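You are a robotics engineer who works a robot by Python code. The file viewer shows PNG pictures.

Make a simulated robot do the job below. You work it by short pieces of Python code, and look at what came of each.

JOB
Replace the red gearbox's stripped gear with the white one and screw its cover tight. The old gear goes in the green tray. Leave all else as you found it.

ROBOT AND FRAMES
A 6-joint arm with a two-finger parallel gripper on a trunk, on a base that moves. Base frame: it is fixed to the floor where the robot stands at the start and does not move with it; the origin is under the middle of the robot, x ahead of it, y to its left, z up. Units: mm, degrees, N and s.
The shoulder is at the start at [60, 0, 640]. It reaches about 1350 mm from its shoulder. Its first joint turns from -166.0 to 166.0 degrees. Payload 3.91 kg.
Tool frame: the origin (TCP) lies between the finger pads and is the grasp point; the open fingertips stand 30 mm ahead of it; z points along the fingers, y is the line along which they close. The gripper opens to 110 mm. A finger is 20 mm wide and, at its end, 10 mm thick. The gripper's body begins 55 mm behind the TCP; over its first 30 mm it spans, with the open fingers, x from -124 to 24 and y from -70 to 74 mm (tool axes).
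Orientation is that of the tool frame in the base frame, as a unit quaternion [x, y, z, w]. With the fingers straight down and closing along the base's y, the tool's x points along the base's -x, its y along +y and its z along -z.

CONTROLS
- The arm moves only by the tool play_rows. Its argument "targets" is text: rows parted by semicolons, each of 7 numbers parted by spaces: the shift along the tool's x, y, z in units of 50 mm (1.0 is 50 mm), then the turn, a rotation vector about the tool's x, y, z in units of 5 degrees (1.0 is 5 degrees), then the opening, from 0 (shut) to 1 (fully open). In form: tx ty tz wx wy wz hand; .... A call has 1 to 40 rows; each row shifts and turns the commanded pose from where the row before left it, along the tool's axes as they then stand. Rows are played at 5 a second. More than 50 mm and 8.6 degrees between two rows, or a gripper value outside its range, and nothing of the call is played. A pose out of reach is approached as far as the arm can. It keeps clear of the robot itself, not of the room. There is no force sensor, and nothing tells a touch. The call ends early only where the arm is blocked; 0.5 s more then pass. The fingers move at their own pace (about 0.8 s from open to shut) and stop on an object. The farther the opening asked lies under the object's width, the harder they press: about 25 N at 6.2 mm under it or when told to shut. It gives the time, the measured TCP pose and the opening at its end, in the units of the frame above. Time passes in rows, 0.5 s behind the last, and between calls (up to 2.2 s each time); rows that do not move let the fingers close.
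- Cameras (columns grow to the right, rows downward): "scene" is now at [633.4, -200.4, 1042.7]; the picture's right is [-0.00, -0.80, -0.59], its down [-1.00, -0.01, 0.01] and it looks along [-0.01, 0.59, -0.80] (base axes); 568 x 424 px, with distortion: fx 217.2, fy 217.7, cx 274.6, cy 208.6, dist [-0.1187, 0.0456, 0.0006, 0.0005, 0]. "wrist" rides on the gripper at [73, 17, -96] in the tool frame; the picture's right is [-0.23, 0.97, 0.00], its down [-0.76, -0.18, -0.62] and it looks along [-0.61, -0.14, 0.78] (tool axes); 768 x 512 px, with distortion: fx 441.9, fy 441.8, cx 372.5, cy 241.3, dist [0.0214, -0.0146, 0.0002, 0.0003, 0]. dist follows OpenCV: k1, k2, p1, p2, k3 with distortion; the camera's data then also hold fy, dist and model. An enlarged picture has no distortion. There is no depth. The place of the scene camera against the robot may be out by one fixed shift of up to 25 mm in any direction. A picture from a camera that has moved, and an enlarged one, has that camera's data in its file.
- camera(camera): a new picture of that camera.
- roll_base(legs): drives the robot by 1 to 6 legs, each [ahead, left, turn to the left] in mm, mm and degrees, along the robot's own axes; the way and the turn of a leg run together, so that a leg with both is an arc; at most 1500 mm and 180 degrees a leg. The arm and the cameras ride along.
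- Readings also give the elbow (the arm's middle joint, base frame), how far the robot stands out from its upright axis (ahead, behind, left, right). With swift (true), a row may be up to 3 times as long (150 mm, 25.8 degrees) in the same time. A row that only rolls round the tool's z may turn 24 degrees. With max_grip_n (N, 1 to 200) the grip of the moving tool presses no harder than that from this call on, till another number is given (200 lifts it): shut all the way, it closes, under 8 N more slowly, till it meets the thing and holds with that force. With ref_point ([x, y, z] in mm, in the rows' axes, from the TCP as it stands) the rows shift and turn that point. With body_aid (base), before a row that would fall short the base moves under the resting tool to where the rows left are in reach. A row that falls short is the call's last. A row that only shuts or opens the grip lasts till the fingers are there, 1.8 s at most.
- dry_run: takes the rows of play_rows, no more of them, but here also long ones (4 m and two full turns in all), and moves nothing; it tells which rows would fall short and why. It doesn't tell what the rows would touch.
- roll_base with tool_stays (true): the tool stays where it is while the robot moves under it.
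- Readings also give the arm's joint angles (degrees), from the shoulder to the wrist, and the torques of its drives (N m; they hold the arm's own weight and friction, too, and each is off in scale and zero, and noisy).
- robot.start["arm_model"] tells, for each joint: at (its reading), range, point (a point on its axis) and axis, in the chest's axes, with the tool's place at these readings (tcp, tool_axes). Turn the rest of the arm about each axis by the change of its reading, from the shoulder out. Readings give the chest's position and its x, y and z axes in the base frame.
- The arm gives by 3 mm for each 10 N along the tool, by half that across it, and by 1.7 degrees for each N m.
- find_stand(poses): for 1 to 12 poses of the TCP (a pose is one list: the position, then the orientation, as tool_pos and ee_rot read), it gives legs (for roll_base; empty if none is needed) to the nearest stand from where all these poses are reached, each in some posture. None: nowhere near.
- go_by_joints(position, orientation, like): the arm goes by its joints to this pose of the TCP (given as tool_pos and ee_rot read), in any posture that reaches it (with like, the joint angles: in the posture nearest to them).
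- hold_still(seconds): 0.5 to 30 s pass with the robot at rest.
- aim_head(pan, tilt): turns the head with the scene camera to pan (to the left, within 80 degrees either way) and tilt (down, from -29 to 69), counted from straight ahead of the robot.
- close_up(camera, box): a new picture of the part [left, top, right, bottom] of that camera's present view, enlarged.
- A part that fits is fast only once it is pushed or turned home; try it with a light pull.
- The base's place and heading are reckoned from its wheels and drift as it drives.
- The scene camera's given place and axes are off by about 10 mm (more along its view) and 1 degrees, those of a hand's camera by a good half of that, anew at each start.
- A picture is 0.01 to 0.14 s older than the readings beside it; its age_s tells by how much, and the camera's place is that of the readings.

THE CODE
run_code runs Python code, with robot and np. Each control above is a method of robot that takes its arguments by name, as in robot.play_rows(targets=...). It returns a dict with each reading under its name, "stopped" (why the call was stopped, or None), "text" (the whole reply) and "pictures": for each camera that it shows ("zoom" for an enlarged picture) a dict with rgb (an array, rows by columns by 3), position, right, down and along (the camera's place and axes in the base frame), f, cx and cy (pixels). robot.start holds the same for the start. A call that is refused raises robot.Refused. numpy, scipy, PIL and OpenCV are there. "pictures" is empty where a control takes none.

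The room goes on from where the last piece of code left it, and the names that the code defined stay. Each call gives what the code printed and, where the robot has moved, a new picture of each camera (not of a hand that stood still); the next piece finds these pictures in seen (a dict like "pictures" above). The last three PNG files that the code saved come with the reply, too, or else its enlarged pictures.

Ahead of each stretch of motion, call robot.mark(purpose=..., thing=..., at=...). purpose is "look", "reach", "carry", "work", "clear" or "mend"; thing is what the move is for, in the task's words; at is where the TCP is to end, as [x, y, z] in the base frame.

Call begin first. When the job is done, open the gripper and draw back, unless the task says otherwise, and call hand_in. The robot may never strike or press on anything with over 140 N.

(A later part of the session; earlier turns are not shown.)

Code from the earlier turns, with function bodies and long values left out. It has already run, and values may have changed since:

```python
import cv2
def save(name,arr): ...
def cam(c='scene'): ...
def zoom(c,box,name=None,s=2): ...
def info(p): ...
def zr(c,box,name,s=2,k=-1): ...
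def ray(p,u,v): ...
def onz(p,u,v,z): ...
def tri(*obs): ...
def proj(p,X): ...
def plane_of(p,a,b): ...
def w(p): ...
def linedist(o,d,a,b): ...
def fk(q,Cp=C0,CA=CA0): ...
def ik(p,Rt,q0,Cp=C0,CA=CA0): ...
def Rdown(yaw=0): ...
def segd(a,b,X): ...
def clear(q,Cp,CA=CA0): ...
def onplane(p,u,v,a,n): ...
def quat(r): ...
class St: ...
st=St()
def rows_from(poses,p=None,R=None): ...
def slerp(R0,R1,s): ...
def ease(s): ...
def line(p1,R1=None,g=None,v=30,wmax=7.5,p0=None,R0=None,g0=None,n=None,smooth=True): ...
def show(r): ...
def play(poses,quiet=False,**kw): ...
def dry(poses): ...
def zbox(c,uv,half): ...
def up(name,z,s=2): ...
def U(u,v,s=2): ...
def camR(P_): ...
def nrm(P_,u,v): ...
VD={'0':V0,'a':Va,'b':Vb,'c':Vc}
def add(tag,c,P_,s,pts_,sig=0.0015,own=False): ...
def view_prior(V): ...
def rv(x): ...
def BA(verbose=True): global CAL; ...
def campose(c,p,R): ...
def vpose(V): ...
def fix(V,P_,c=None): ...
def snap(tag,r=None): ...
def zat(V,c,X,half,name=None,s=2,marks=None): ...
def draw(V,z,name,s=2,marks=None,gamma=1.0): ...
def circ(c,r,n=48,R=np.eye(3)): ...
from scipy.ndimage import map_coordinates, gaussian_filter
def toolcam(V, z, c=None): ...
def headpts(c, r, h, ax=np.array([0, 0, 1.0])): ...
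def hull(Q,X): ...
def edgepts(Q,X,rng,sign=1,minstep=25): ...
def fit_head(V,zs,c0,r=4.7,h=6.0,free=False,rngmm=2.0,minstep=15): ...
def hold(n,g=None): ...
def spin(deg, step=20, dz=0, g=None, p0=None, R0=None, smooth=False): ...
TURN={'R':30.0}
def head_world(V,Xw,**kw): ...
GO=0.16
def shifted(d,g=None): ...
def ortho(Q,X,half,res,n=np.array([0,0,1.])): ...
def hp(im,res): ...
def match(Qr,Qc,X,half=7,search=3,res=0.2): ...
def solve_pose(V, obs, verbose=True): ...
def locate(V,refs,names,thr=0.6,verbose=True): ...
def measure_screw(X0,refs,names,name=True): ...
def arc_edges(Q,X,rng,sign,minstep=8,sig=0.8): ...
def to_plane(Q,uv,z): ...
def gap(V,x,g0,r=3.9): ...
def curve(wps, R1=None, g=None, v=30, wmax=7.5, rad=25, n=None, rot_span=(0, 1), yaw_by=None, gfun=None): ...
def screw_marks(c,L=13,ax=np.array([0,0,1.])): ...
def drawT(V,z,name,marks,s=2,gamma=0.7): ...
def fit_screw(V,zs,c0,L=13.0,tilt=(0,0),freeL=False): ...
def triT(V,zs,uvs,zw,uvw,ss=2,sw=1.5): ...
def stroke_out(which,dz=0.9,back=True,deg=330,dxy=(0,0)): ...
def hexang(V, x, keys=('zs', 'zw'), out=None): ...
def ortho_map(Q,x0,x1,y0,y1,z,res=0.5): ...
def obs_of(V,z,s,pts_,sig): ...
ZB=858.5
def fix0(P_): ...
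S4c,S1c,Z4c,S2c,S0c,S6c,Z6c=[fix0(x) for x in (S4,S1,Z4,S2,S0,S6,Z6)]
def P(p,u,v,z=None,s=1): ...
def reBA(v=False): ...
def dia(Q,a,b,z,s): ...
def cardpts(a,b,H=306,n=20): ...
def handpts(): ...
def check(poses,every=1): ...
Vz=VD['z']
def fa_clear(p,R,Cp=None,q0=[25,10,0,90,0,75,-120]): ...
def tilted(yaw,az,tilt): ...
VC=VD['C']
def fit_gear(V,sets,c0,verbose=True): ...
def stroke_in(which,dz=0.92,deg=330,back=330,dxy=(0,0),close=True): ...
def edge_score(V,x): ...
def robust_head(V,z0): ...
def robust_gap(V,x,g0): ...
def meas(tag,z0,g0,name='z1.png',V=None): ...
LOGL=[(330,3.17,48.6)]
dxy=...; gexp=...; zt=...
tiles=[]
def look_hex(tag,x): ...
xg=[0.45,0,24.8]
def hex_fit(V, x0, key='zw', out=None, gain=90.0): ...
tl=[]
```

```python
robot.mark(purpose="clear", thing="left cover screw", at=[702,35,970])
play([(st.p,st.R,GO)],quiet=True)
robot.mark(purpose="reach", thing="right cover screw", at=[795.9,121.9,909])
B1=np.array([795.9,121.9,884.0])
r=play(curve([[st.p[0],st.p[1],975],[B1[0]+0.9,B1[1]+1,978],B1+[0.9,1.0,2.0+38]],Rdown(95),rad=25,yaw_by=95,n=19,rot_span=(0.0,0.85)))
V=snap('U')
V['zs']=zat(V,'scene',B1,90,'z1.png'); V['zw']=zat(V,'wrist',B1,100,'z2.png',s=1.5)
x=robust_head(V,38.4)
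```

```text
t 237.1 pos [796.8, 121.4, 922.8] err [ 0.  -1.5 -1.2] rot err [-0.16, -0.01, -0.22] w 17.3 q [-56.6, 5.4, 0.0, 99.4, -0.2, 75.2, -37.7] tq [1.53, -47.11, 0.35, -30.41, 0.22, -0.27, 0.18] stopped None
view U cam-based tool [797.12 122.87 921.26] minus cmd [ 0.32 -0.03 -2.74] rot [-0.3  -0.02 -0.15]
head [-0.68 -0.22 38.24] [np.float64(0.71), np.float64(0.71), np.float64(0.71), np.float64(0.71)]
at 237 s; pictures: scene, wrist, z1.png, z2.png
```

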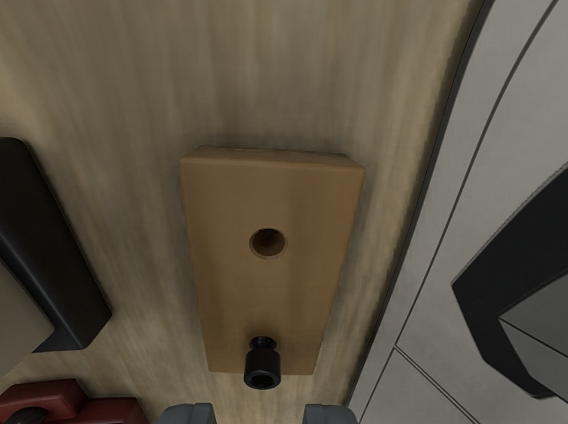

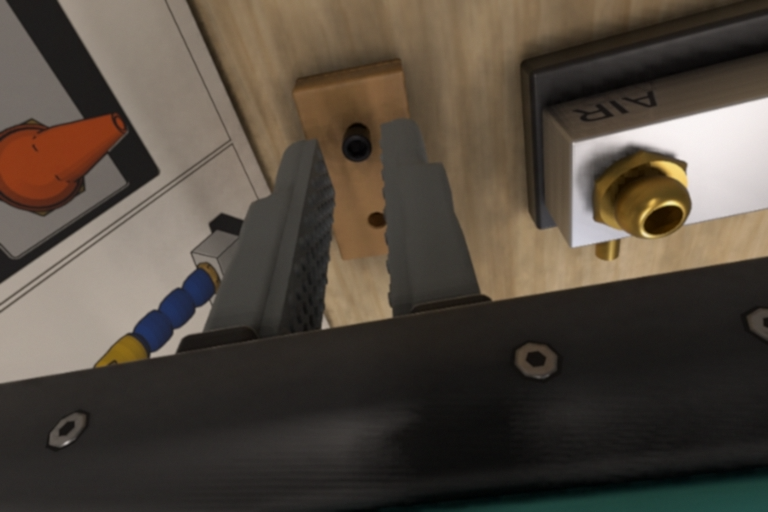

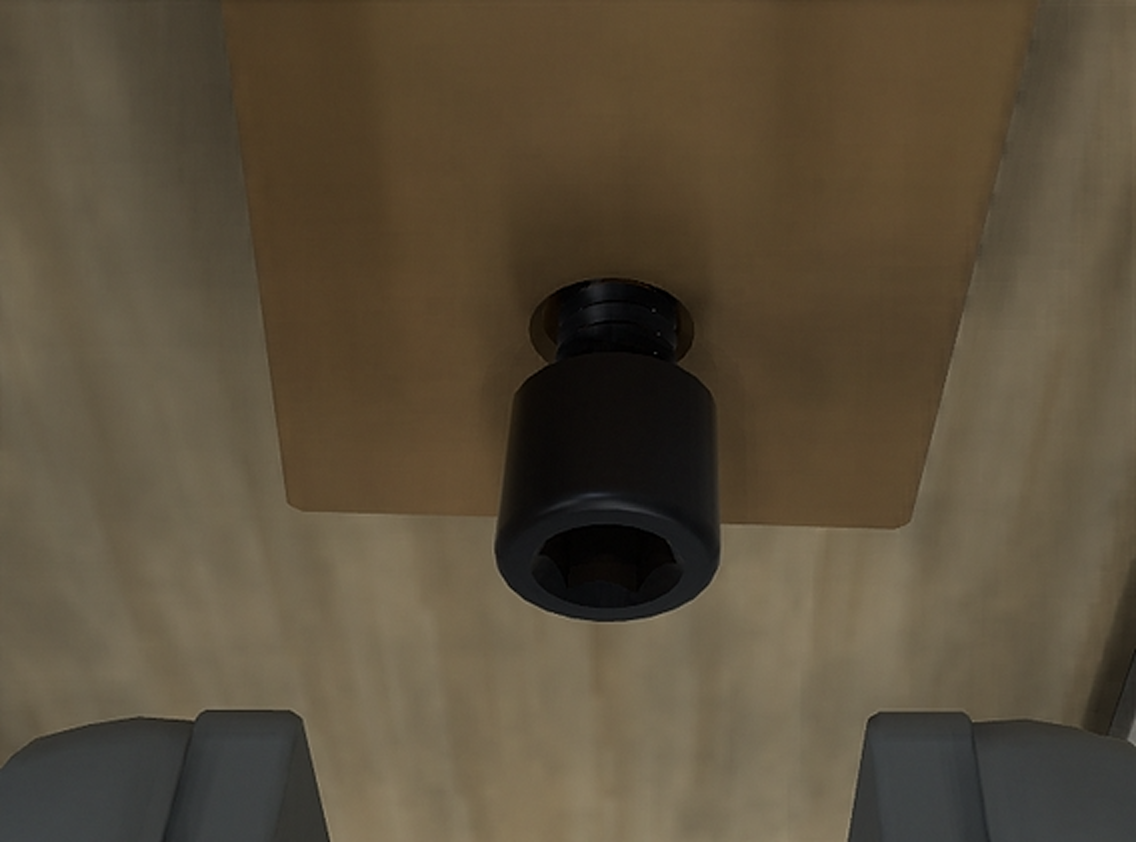

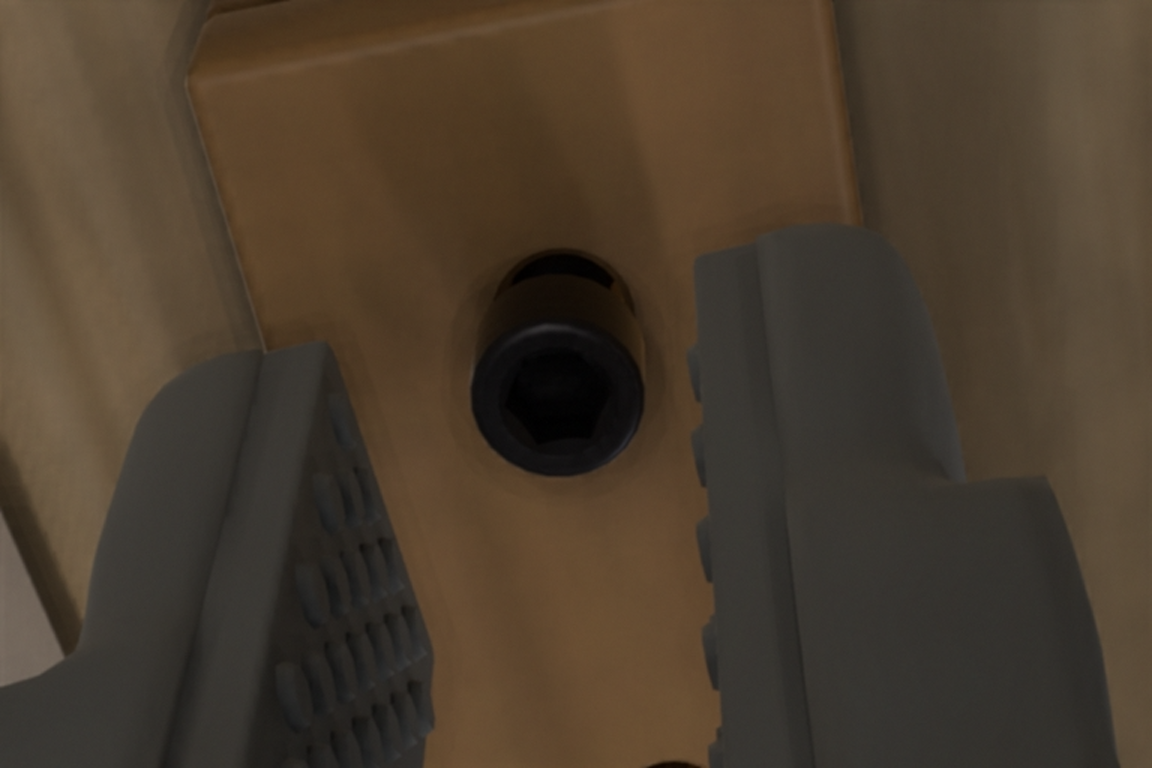

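```python
tgt=st.p+st.R@np.array([x[0],x[1],x[2]-24.4])
play(line(tgt,n=4)+[(tgt,st.R,0.0)])
robot.mark(purpose="carry", thing="right cover screw", at=[710.4,-71.1,940])
OR=np.array([710.45,-71.1,905.7])
path=curve([[st.p[0],st.p[1],975],[OR[0]+1.0,OR[1]+1.0,978],OR+[1.0,1.0,2.2]+[0,0,53]],Rdown(217),rad=25,yaw_by=122,n=25,rot_span=(0.2,1.0))
r=play(path)
V=snap('V'); p,R=vpose(V); Xh=p+R@np.array([0,0,38.])
V['zs']=zat(V,'scene',Xh,125); V['zw']=zat(V,'wrist',Xh,65)
c,ax,tip,L=fit_screw(V,[V['zs'],V['zw']],[0,0,24.8],L=13.25)
drawT(V,V['zs'],'z1.png',screw_marks(c,L,ax)); drawT(V,V['zw'],'z2.png',screw_marks(c,L,ax),s=1.5)
```

```text
t 238.6 pos [795.8, 122.4, 907.8] err [-1.16 -1.2  -2.36] rot err [0.26, -0.39, -0.22] w 8.4 q [-56.7, 5.5, 0.0, 100.8, -0.3, 73.0, -37.6] tq [1.3, -46.36, 0.62, -30.34, 0.12, -0.28, 0.19] stopped None
t 244.2 pos [711.3, -72.6, 959.3] err [-0.15 -2.5  -1.6 ] rot err [0.22, -0.29, -0.02] w 8.4 q [-52.2, -15.2, 0.0, 116.2, -0.1, 78.6, -164.3] tq [0.94, -14.36, 0.6, -30.51, 0.0, -0.07, 0.27] stopped None
view V cam-based tool [709.64 -71.92 957.34] minus cmd [-1.81 -1.82 -3.56] rot [ 0.29 -0.21 -0.  ]
screw top [ 0.33 -0.02 23.97] tilt deg [0.24 0.25] L 13.25 tip [ 0.41  0.06 43.22] n [11, 49, 33, 33] med 0.02
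at 244 s; pictures: scene, wrist, z1.png, z2.png
```

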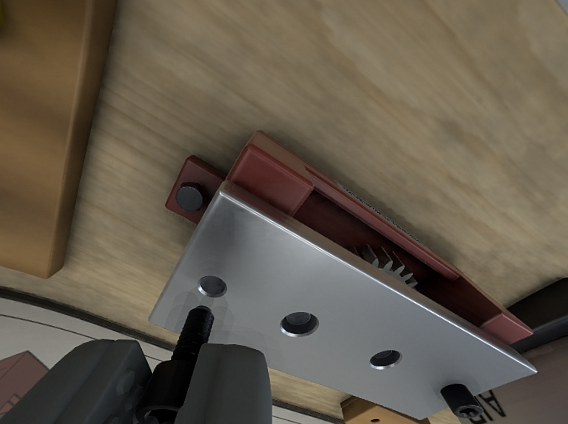

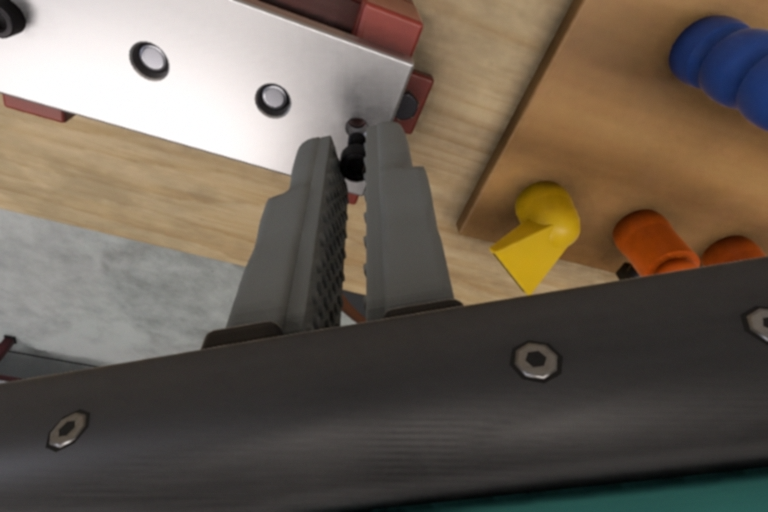

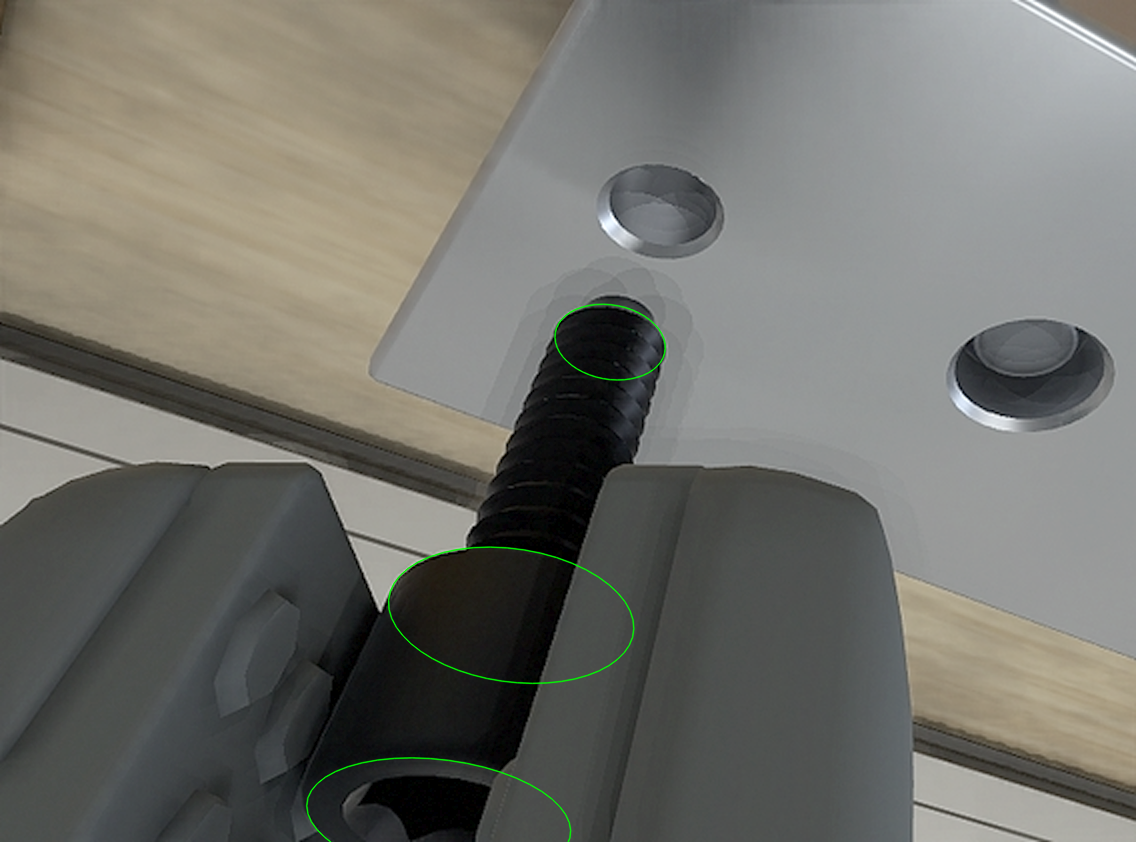

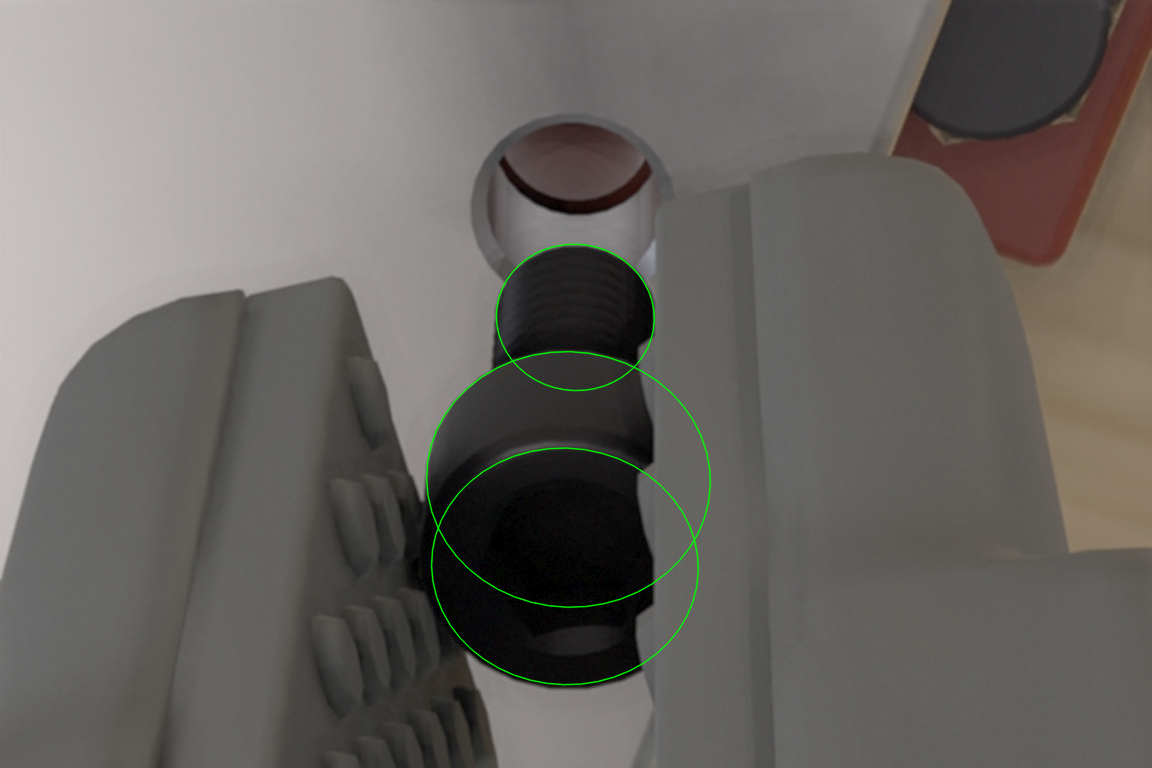

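```python
VV=VD['V']; h=triT(VV,VV['zs'],(660.5,211),VV['zw'],(575,209))
d=h-np.array([tip[0],tip[1],c[2]+6+4.0]); print(d)
p1=st.p+st.R@np.array([d[0],d[1],5]); p2=st.p+st.R@np.array([d[0],d[1],d[2]+1.4])
r=play(line(p1,n=2)+line(p2,p0=p1,n=6))
V=snap('W'); p,R=vpose(V); Xh=p+R@np.array([0,0,30.])
V['zs']=zat(V,'scene',Xh,110); V['zw']=zat(V,'wrist',Xh,65)
print('gap',np.round(robust_gap(V,c,4.0),2),'hex',hex_fit(V,c))
drawT(V,V['zs'],'z1.png',[circ(c,4.4),circ(c+[0,0,6],4.85)])
```

```text
in tool [ 0.51 -0.09 52.07] [0.03, 0.03]
[ 0.1  -0.15 18.1 ]
t 245.9 pos [710.8, -70.7, 940.6] err [-0.64 -0.78 -0.8 ] rot err [0.22, -0.29, -0.02] w 8.4 q [-52.2, -14.9, 0.0, 117.9, -0.1, 76.7, -164.3] tq [1.59, -10.86, 0.51, -27.37, 0.03, 0.02, 0.24] stopped None
view W cam-based tool [709.31 -70.55 938.98] minus cmd [-2.13 -0.63 -2.42] rot [ 0.43 -0.28 -0.11]
gap [nan] hex (np.float64(48.6), np.float64(0.62))
at 246 s; pictures: scene, wrist, z1.png
```

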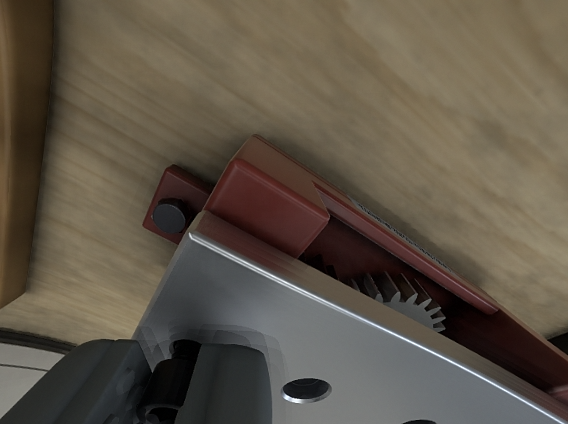

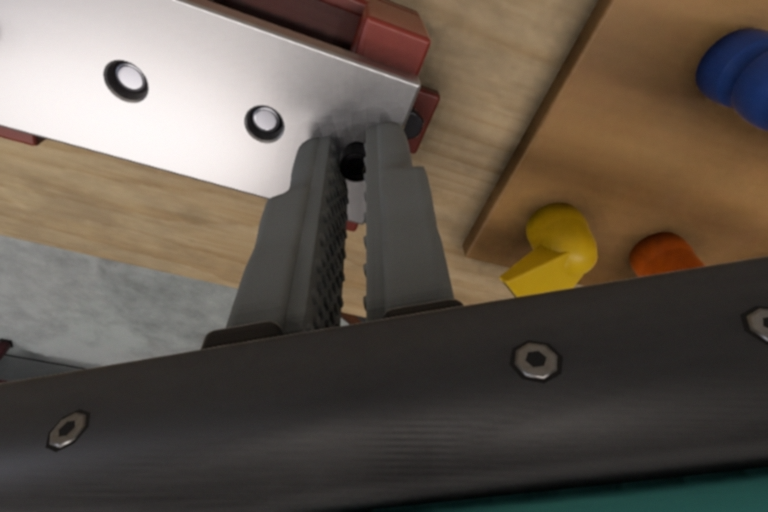

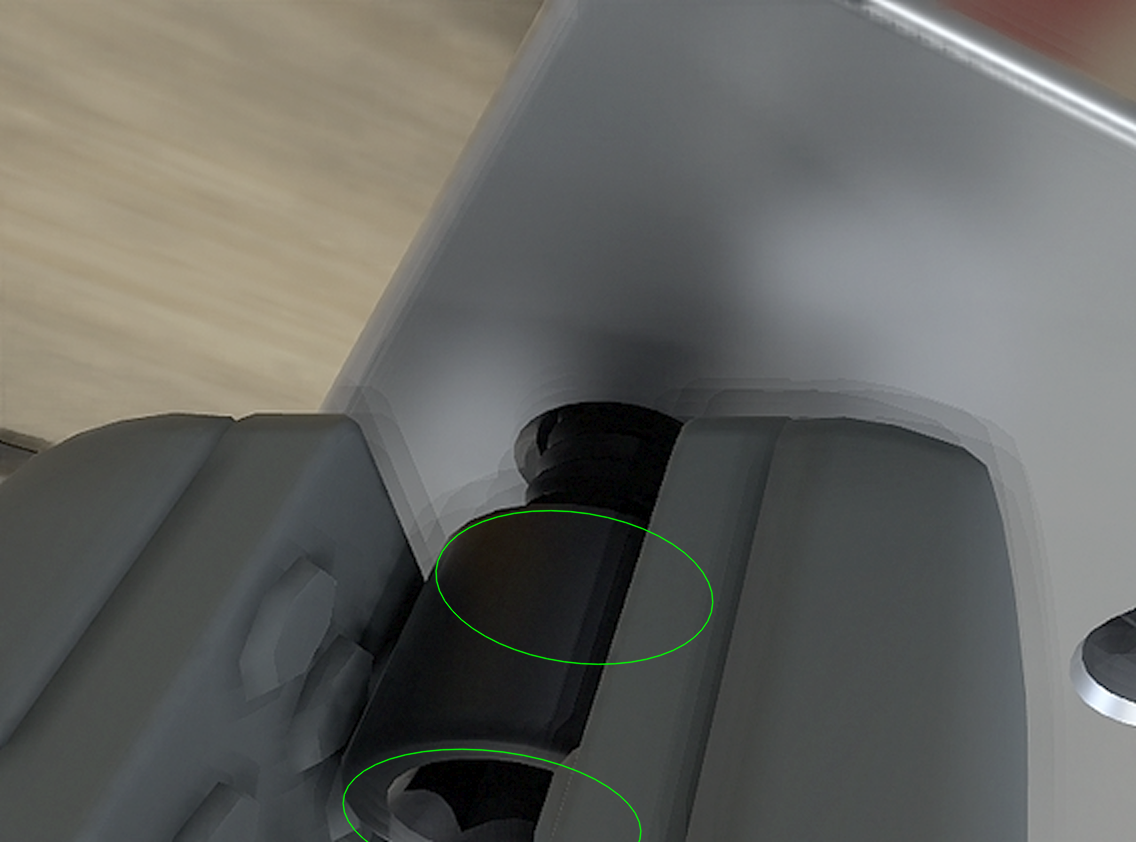

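```python
def stroke_meas(tag,dz,zt,gexp,close=True,deg=330,back=330,dxy=(0,0)):
    p=st.p+st.R@np.array([dxy[0],dxy[1],0]); R=st.R; seq=[]
    if any(dxy): seq+=[(p,R,st.g)]
    if close: seq+=[(p,R,0.0)]
    p=p-np.array([0,0,dz])
    if dz: seq+=[(p,R,0.0)]
    seq+=spin(deg,23.6,p0=p,R0=R,g=0.0); R=seq[-1][1]; seq+=[(p,R,0.0)]*2+[(p,R,GO)]
    play(seq); x,g,ha=meas(tag,zt,gexp); hf=hex_fit(VD[tag],x); print('hexfit',hf)
    return x,g,hf[0]
robot.mark(purpose="work", thing="right cover screw", at=[710.4,-71.1,937])
LOGR2=[]
x,g,a=stroke_meas('X0',0.2,23.6,3.1,close=False); LOGR2.append((g,a,x[2]))
```

```text
t 249.8 pos [710.7, -70.8, 938.6] err [-0.74 -0.88 -2.6 ] rot err [0.06, -0.1, -0.1] w 17.7 q [-52.3, -14.8, 0.0, 118.1, -0.2, 76.6, 166.0] tq [1.54, -13.93, 0.32, -31.23, 0.12, 0.0, 0.16] stopped None
view X0 cam-based tool [710.15 -71.19 938.05] minus cmd [-1.29 -1.27 -3.15] rot [ 0.1  -0.11 -0.2 ]
head [ 0.41  0.47 22.72] [np.float64(0.58), np.float64(0.58), np.float64(0.58), np.float64(0.46)]
gap [ 3.14  3.95 40.    0.02] hex [None, np.float64(29.3)]
hexfit (np.float64(27.0), np.float64(0.66))
at 250 s; pictures: scene, wrist, z1.png
```

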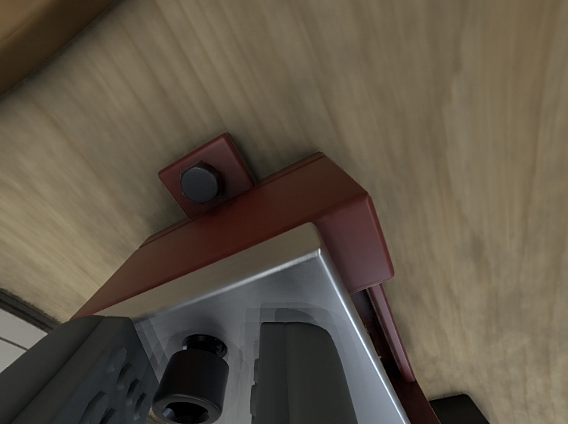

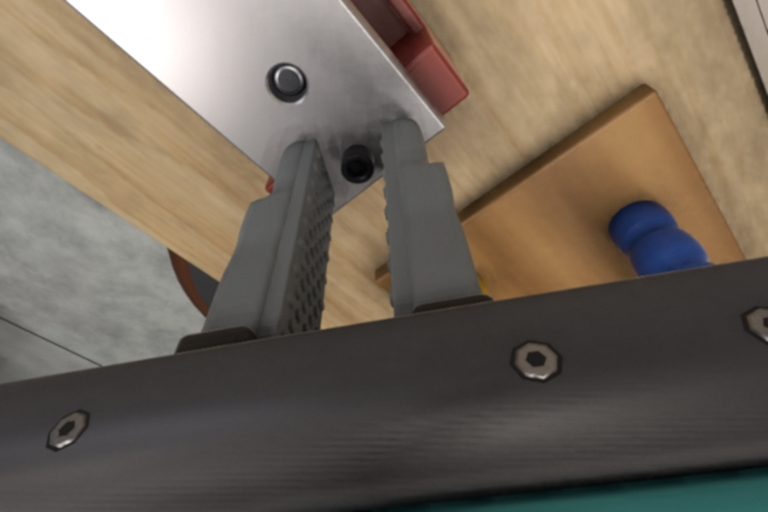

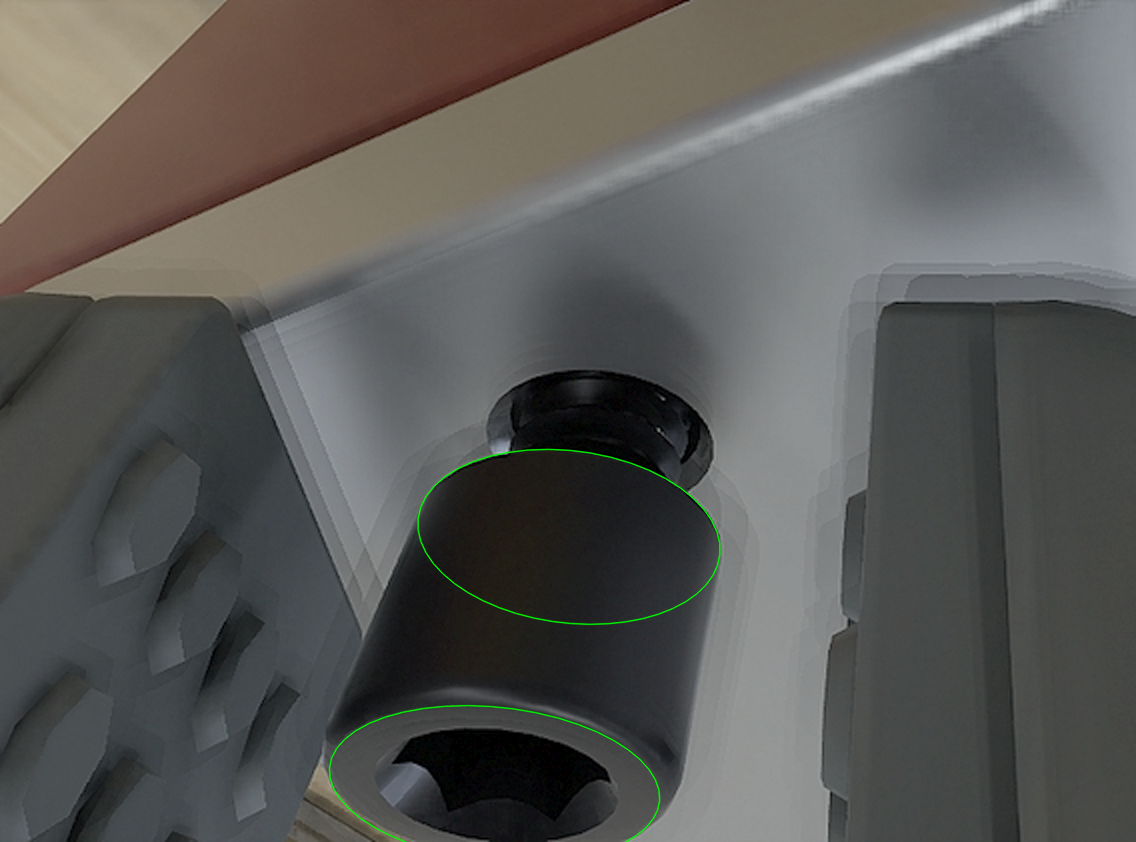

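```python
gexp=3.14; zt=22.72
for k in range(3):
    p=st.p.copy(); R=st.R.copy()
    back=spin(-330,23.6,g=GO); R=back[-1][1]; dz=0.3
    seq=back+[(p,R,GO),(p,R,0.0),(p-[0,0,dz],R,0.0)]+spin(330,23.6,p0=p-[0,0,dz],R0=R,g=0.0); R=seq[-1][1]; p=p-[0,0,dz]; seq+=[(p,R,0.0)]*2+[(p,R,GO)]
    play(seq); gexp-=0.917; zt+=0.6
    x,g,ha=meas('X%d'%(k+1),zt+0.3,gexp); zt=x[2]; a=hex_fit(VD['X%d'%(k+1)],x)[0]; LOGR2.append((g,a,x[2]))
print(np.array(LOGR2))
```

```text
t 257.5 pos [709.3, -70.6, 940.4] err [-2.14 -0.68 -0.5 ] rot err [-0.06, -0.32, 0.16] w 17.7 q [-52.4, -14.8, 0.0, 117.9, -0.3, 76.7, 165.8] tq [1.46, -14.6, 0.72, -30.11, 0.1, -0.14, 0.18] stopped None
view X1 cam-based tool [709.55 -71.09 938.8 ] minus cmd [-1.89 -1.17 -2.1 ] rot [ 0.02 -0.16  0.01]
head [-0.4   0.48 24.31] [np.float64(0.68), np.float64(0.68), np.float64(0.68), np.float64(0.68)]
gap [ 2.17  3.95 40.    0.02] hex [np.float64(58.1), np.float64(59.1)]
t 265.2 pos [709.6, -71.4, 939.7] err [-1.84 -1.48 -0.9 ] rot err [0.03, -0.25, -0.26] w 18.0 q [-52.3, -14.9, 0.0, 118.1, -0.2, 76.5, 166.1] tq [1.38, -14.92, 0.52, -30.52, 0.13, -0.15, 0.21] stopped None
view X2 cam-based tool [710.12 -72.18 937.33] minus cmd [-1.32 -2.26 -3.28] rot [ 0.26 -0.2  -0.27]
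head [ 0.28  0.46 24.95] [np.float64(0.7), np.float64(0.7), np.float64(0.7), np.float64(0.66)]
gap [ 1.2   3.99 37.    0.02] hex [np.float64(24.5), np.float64(26.0)]
t 272.9 pos [709.6, -71.3, 939.4] err [-1.84 -1.38 -0.9 ] rot err [0.19, -0.29, -0.26] w 17.6 q [-52.3, -14.9, 0.0, 118.1, -0.2, 76.4, 166.0] tq [1.84, -13.99, 0.48, -30.85, 0.12, -0.05, 0.16] stopped None
view X3 cam-based tool [710.18 -72.   937.01] minus cmd [-1.26 -2.09 -3.29] rot [ 0.34 -0.24 -0.2 ]
head [ 0.14  0.46 25.55] [np.float64(0.82), np.float64(0.82), np.float64(0.82), np.float64(0.64)]
gap [nan] hex [np.float64(59.5), np.float64(58.9)]
[[ 3.14 27.   22.72]
 [ 2.17 59.4  24.31]
 [ 1.2  25.   24.95]
 [  nan 59.6  25.55]]
at 273 s; pictures: scene, wrist, z1.png
```

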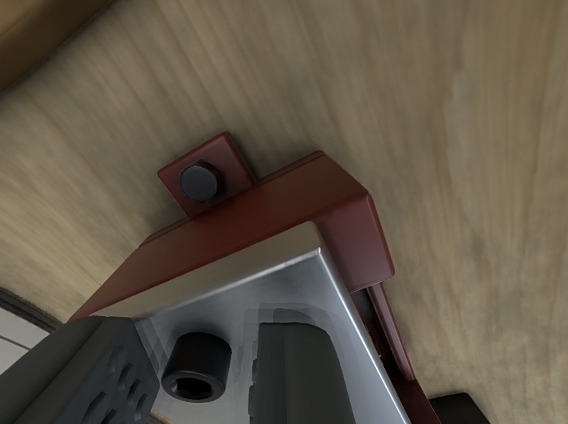

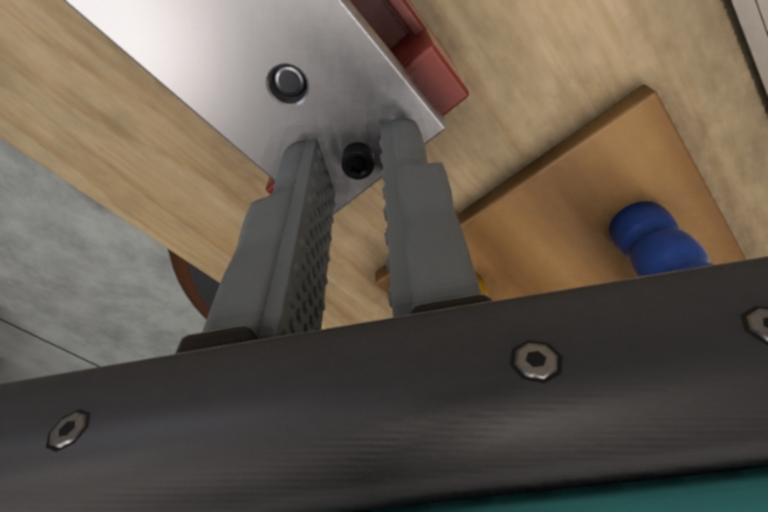

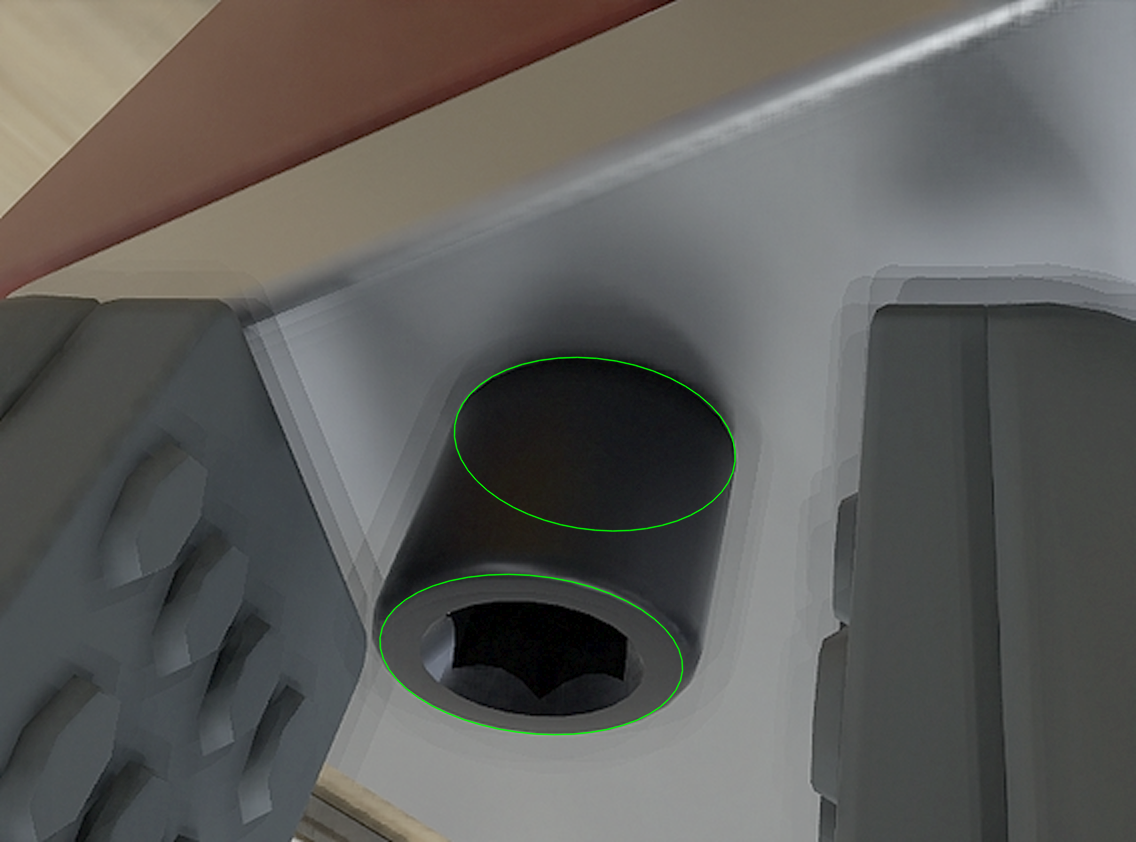

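```python
back=spin(-330,23.6,g=GO); R=back[-1][1]; p=st.p+[0,0,-0.8]
seq=back+[(p,R,GO),(p,R,0.0)]+spin(115,23,p0=p,R0=R,g=0.0)
play(seq); xg=[0.2,0,24.9]; prev=59.6; tot=1309.; cmdd=115; tl=[]
for k,stp in enumerate((25,25,60,None)):
    V=snap('Y%d'%k); V['zw']=zoom('wrist',[290,115,420,202]); a=hex_fit(V,xg,out=tl)[0]
    adv=(prev-a)%60; adv=adv+60*np.floor((cmdd+6-adv)/60); tot+=adv; prev=a
    yaw=np.degrees(np.arctan2(-vpose(V)[1][1,0],-vpose(V)[1][0,0]))
    print('   wrist',cmdd,'screw',round(adv,1),'total',round(tot,1),'rel',round((a-yaw)%60,1),'w',V['w'],'tq7',st.last['joint torques'][6])
    if stp: play(spin(stp,12.5)); cmdd=stp
save('z1.png',np.hstack(tl))
```

```text
t 278.1 pos [711.0, -69.3, 938.2] err [-0.44  0.62 -1.3 ] rot err [-0.16, -0.02, 0.18] w 9.0 q [-52.2, -14.6, 0.0, 118.1, -0.2, 76.6, -49.4] tq [0.84, -15.65, 0.14, -30.94, 0.14, -0.44, 0.18] stopped None
view Y0 cam-based tool [710.39 -70.66 936.53] minus cmd [-1.05 -0.74 -2.98] rot [-0.25 -0.19  0.07]
   wrist 115 screw 117.2 total 1426.2 rel 20.3 w 9.0 tq7 0.18
t 279.0 pos [711.6, -71.6, 936.9] err [ 0.16 -1.68 -2.6 ] rot err [-0.2, -0.3, 0.09] w 9.1 q [-52.3, -14.7, 0.0, 118.1, -0.3, 76.5, -24.3] tq [0.82, -15.42, 0.26, -30.34, 0.07, -0.16, 0.17] stopped None
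view Y1 cam-based tool [711.65 -70.66 936.44] minus cmd [ 0.21 -0.74 -3.06] rot [-0.33 -0.31  0.19]
   wrist 25 screw 10.7 total 1436.9 rel 34.5 w 9.1 tq7 0.17
t 279.8 pos [711.6, -71.5, 936.9] err [ 0.16 -1.58 -2.6 ] rot err [0.05, -0.1, -0.05] w 8.5 q [-52.2, -14.8, 0.0, 118.2, -0.2, 76.5, 0.9] tq [0.48, -17.24, 0.48, -33.07, 0.34, -0.48, 0.23] stopped None
view Y2 cam-based tool [710.74 -70.58 935.78] minus cmd [-0.7  -0.66 -3.72] rot [-0.09 -0.11 -0.13]
   wrist 25 screw 0.2 total 1437.1 rel 59.6 w 8.5 tq7 0.23
t 281.2 pos [711.2, -71.2, 937.1] err [-0.24 -1.28 -2.4 ] rot err [-0.14, -0.33, -0.02] w 8.6 q [-52.4, -14.8, 0.0, 118.1, -0.3, 76.5, 60.9] tq [0.82, -13.82, 0.55, -31.57, 0.34, -0.35, 0.19] stopped None
view Y3 cam-based tool [710.26 -70.36 937.02] minus cmd [-1.18 -0.45 -2.49] rot [-0.19 -0.15  0.03]
   wrist 60 screw 63.1 total 1500.2 rel 56.4 w 8.6 tq7 0.19
at 281 s; pictures: scene, wrist, z1.png
```

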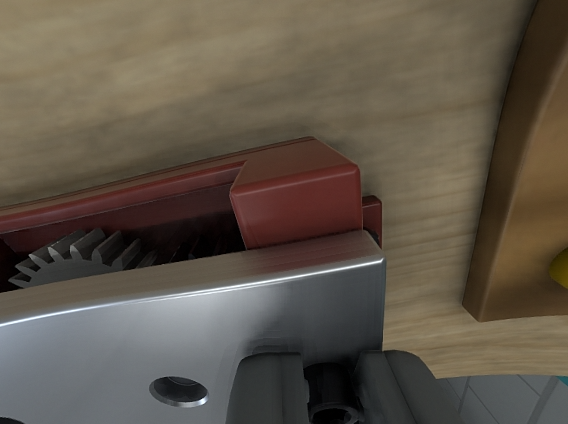

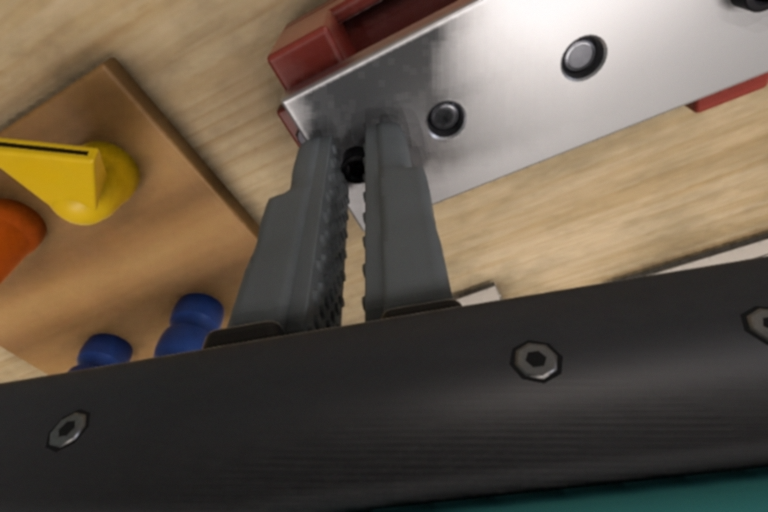

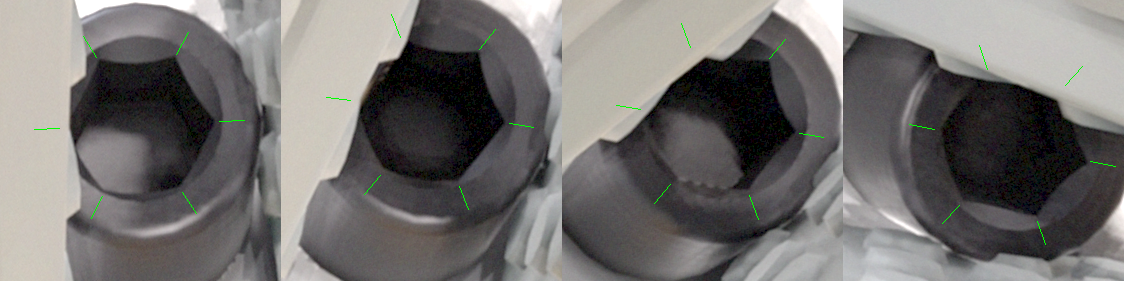

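```python
A=fix(Vz,Vz['zs'])
for z in (872,875): print([onz(A,*U(*uv),z) for uv in ((673,607),(697,665),(738,757),(811,745))])
print('block',[onz(A,*U(*uv),871) for uv in ((671,690),(779,652),(815,750),(714,786))], onz(A,*U(667,676),ZB),onz(A,*U(770,636),ZB))
print('key end',tri((A,*U(673,607)),(fix(VC,VC['scene'],'scene'),222,395),(Z4c,*U(672,432))))
Qs=fix(Vz,Vz['scene'],'scene'); print('bench corner',onz(Qs,359.5,285.5,ZB),onz(Qs,130,282,ZB))
KG=np.array([1053.,-779.])
top_=np.array([KG[0],KG[1],955.])
p0=st.p.copy()
path=curve([[712,-75,1050],[830,-380,1205],[1000,-700,1205],[KG[0],KG[1],1080],top_],Rdown(-58),g=GO,v=44,rad=110)
print(len(path)); check(path); print('max x, min y of hand',max(((R@handpts().T).T+p)[:,0].max() for p,R,g in path),min(((R@handpts().T).T+p)[:,1].min() for p,R,g in path))
print(fa_clear([KG[0],KG[1],893],Rdown(-58),q0=[30,10,0,90,0,75,27]))
```

```text
[array([1045.3 , -767.06,  872.  ]), array([1061.07, -794.03,  872.  ]), array([1089.58, -840.41,  872.  ]), array([1120.72, -830.7 ,  872.  ])]
[array([1044.35, -765.44,  875.  ]), array([1059.98, -792.17,  875.  ]), array([1088.23, -838.12,  875.  ]), array([1119.08, -828.5 ,  875.  ])]
block [array([1052.81, -808.39,  871.  ]), array([1094.97, -784.79,  871.  ]), array([1123.78, -833.98,  871.  ]), array([1082.75, -858.5 ,  871.  ])] [1053.81 -809.46  858.5 ] [1094.85 -784.5   858.5 ]
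key end (array([1045.62, -766.22,  875.25]), [1.43, 1.3, 0.88])
bench corner [1163.28 -910.46  858.5 ] [ 664.5  -953.26  858.5 ]
37
min clearance forearm, upper arm, hand [41.72 49.97 41.79] 
q min [-51.83 -19.78   0.    72.33   0.07  76.96  16.85] 
q max [ 31.13  11.42   0.   117.56   0.12 104.51  65.59]
max x, min y of hand 1128.8920003464518 -884.1579639233969
(np.float64(57.0), 276, 117, array([31., 12.,  0., 94.,  0., 73., 27.]))
at 281 s; pictures: none, as the robot has not moved
```

```python
from PIL import Image
a=robot.camera(camera='scene'); b=robot.camera(camera='wrist')
Image.fromarray(a['pictures']['scene']['rgb']).resize((1136,848)).save('s.png')
Image.fromarray(b['pictures']['wrist']['rgb']).save('w.png')
import glob,os
print(sorted(glob.glob('*.png'),key=os.path.getmtime)[-60:])
print(os.getcwd())
```

```text
['s0.png', 's1.png', 's3.png', 's4.png', 's5.png', 's7.png', 'z3.png', 'z2.png', 'z1.png', 's.png', 'w.png']
/workdir/runs/start0
at 281 s; pictures: s.png, w.png
```

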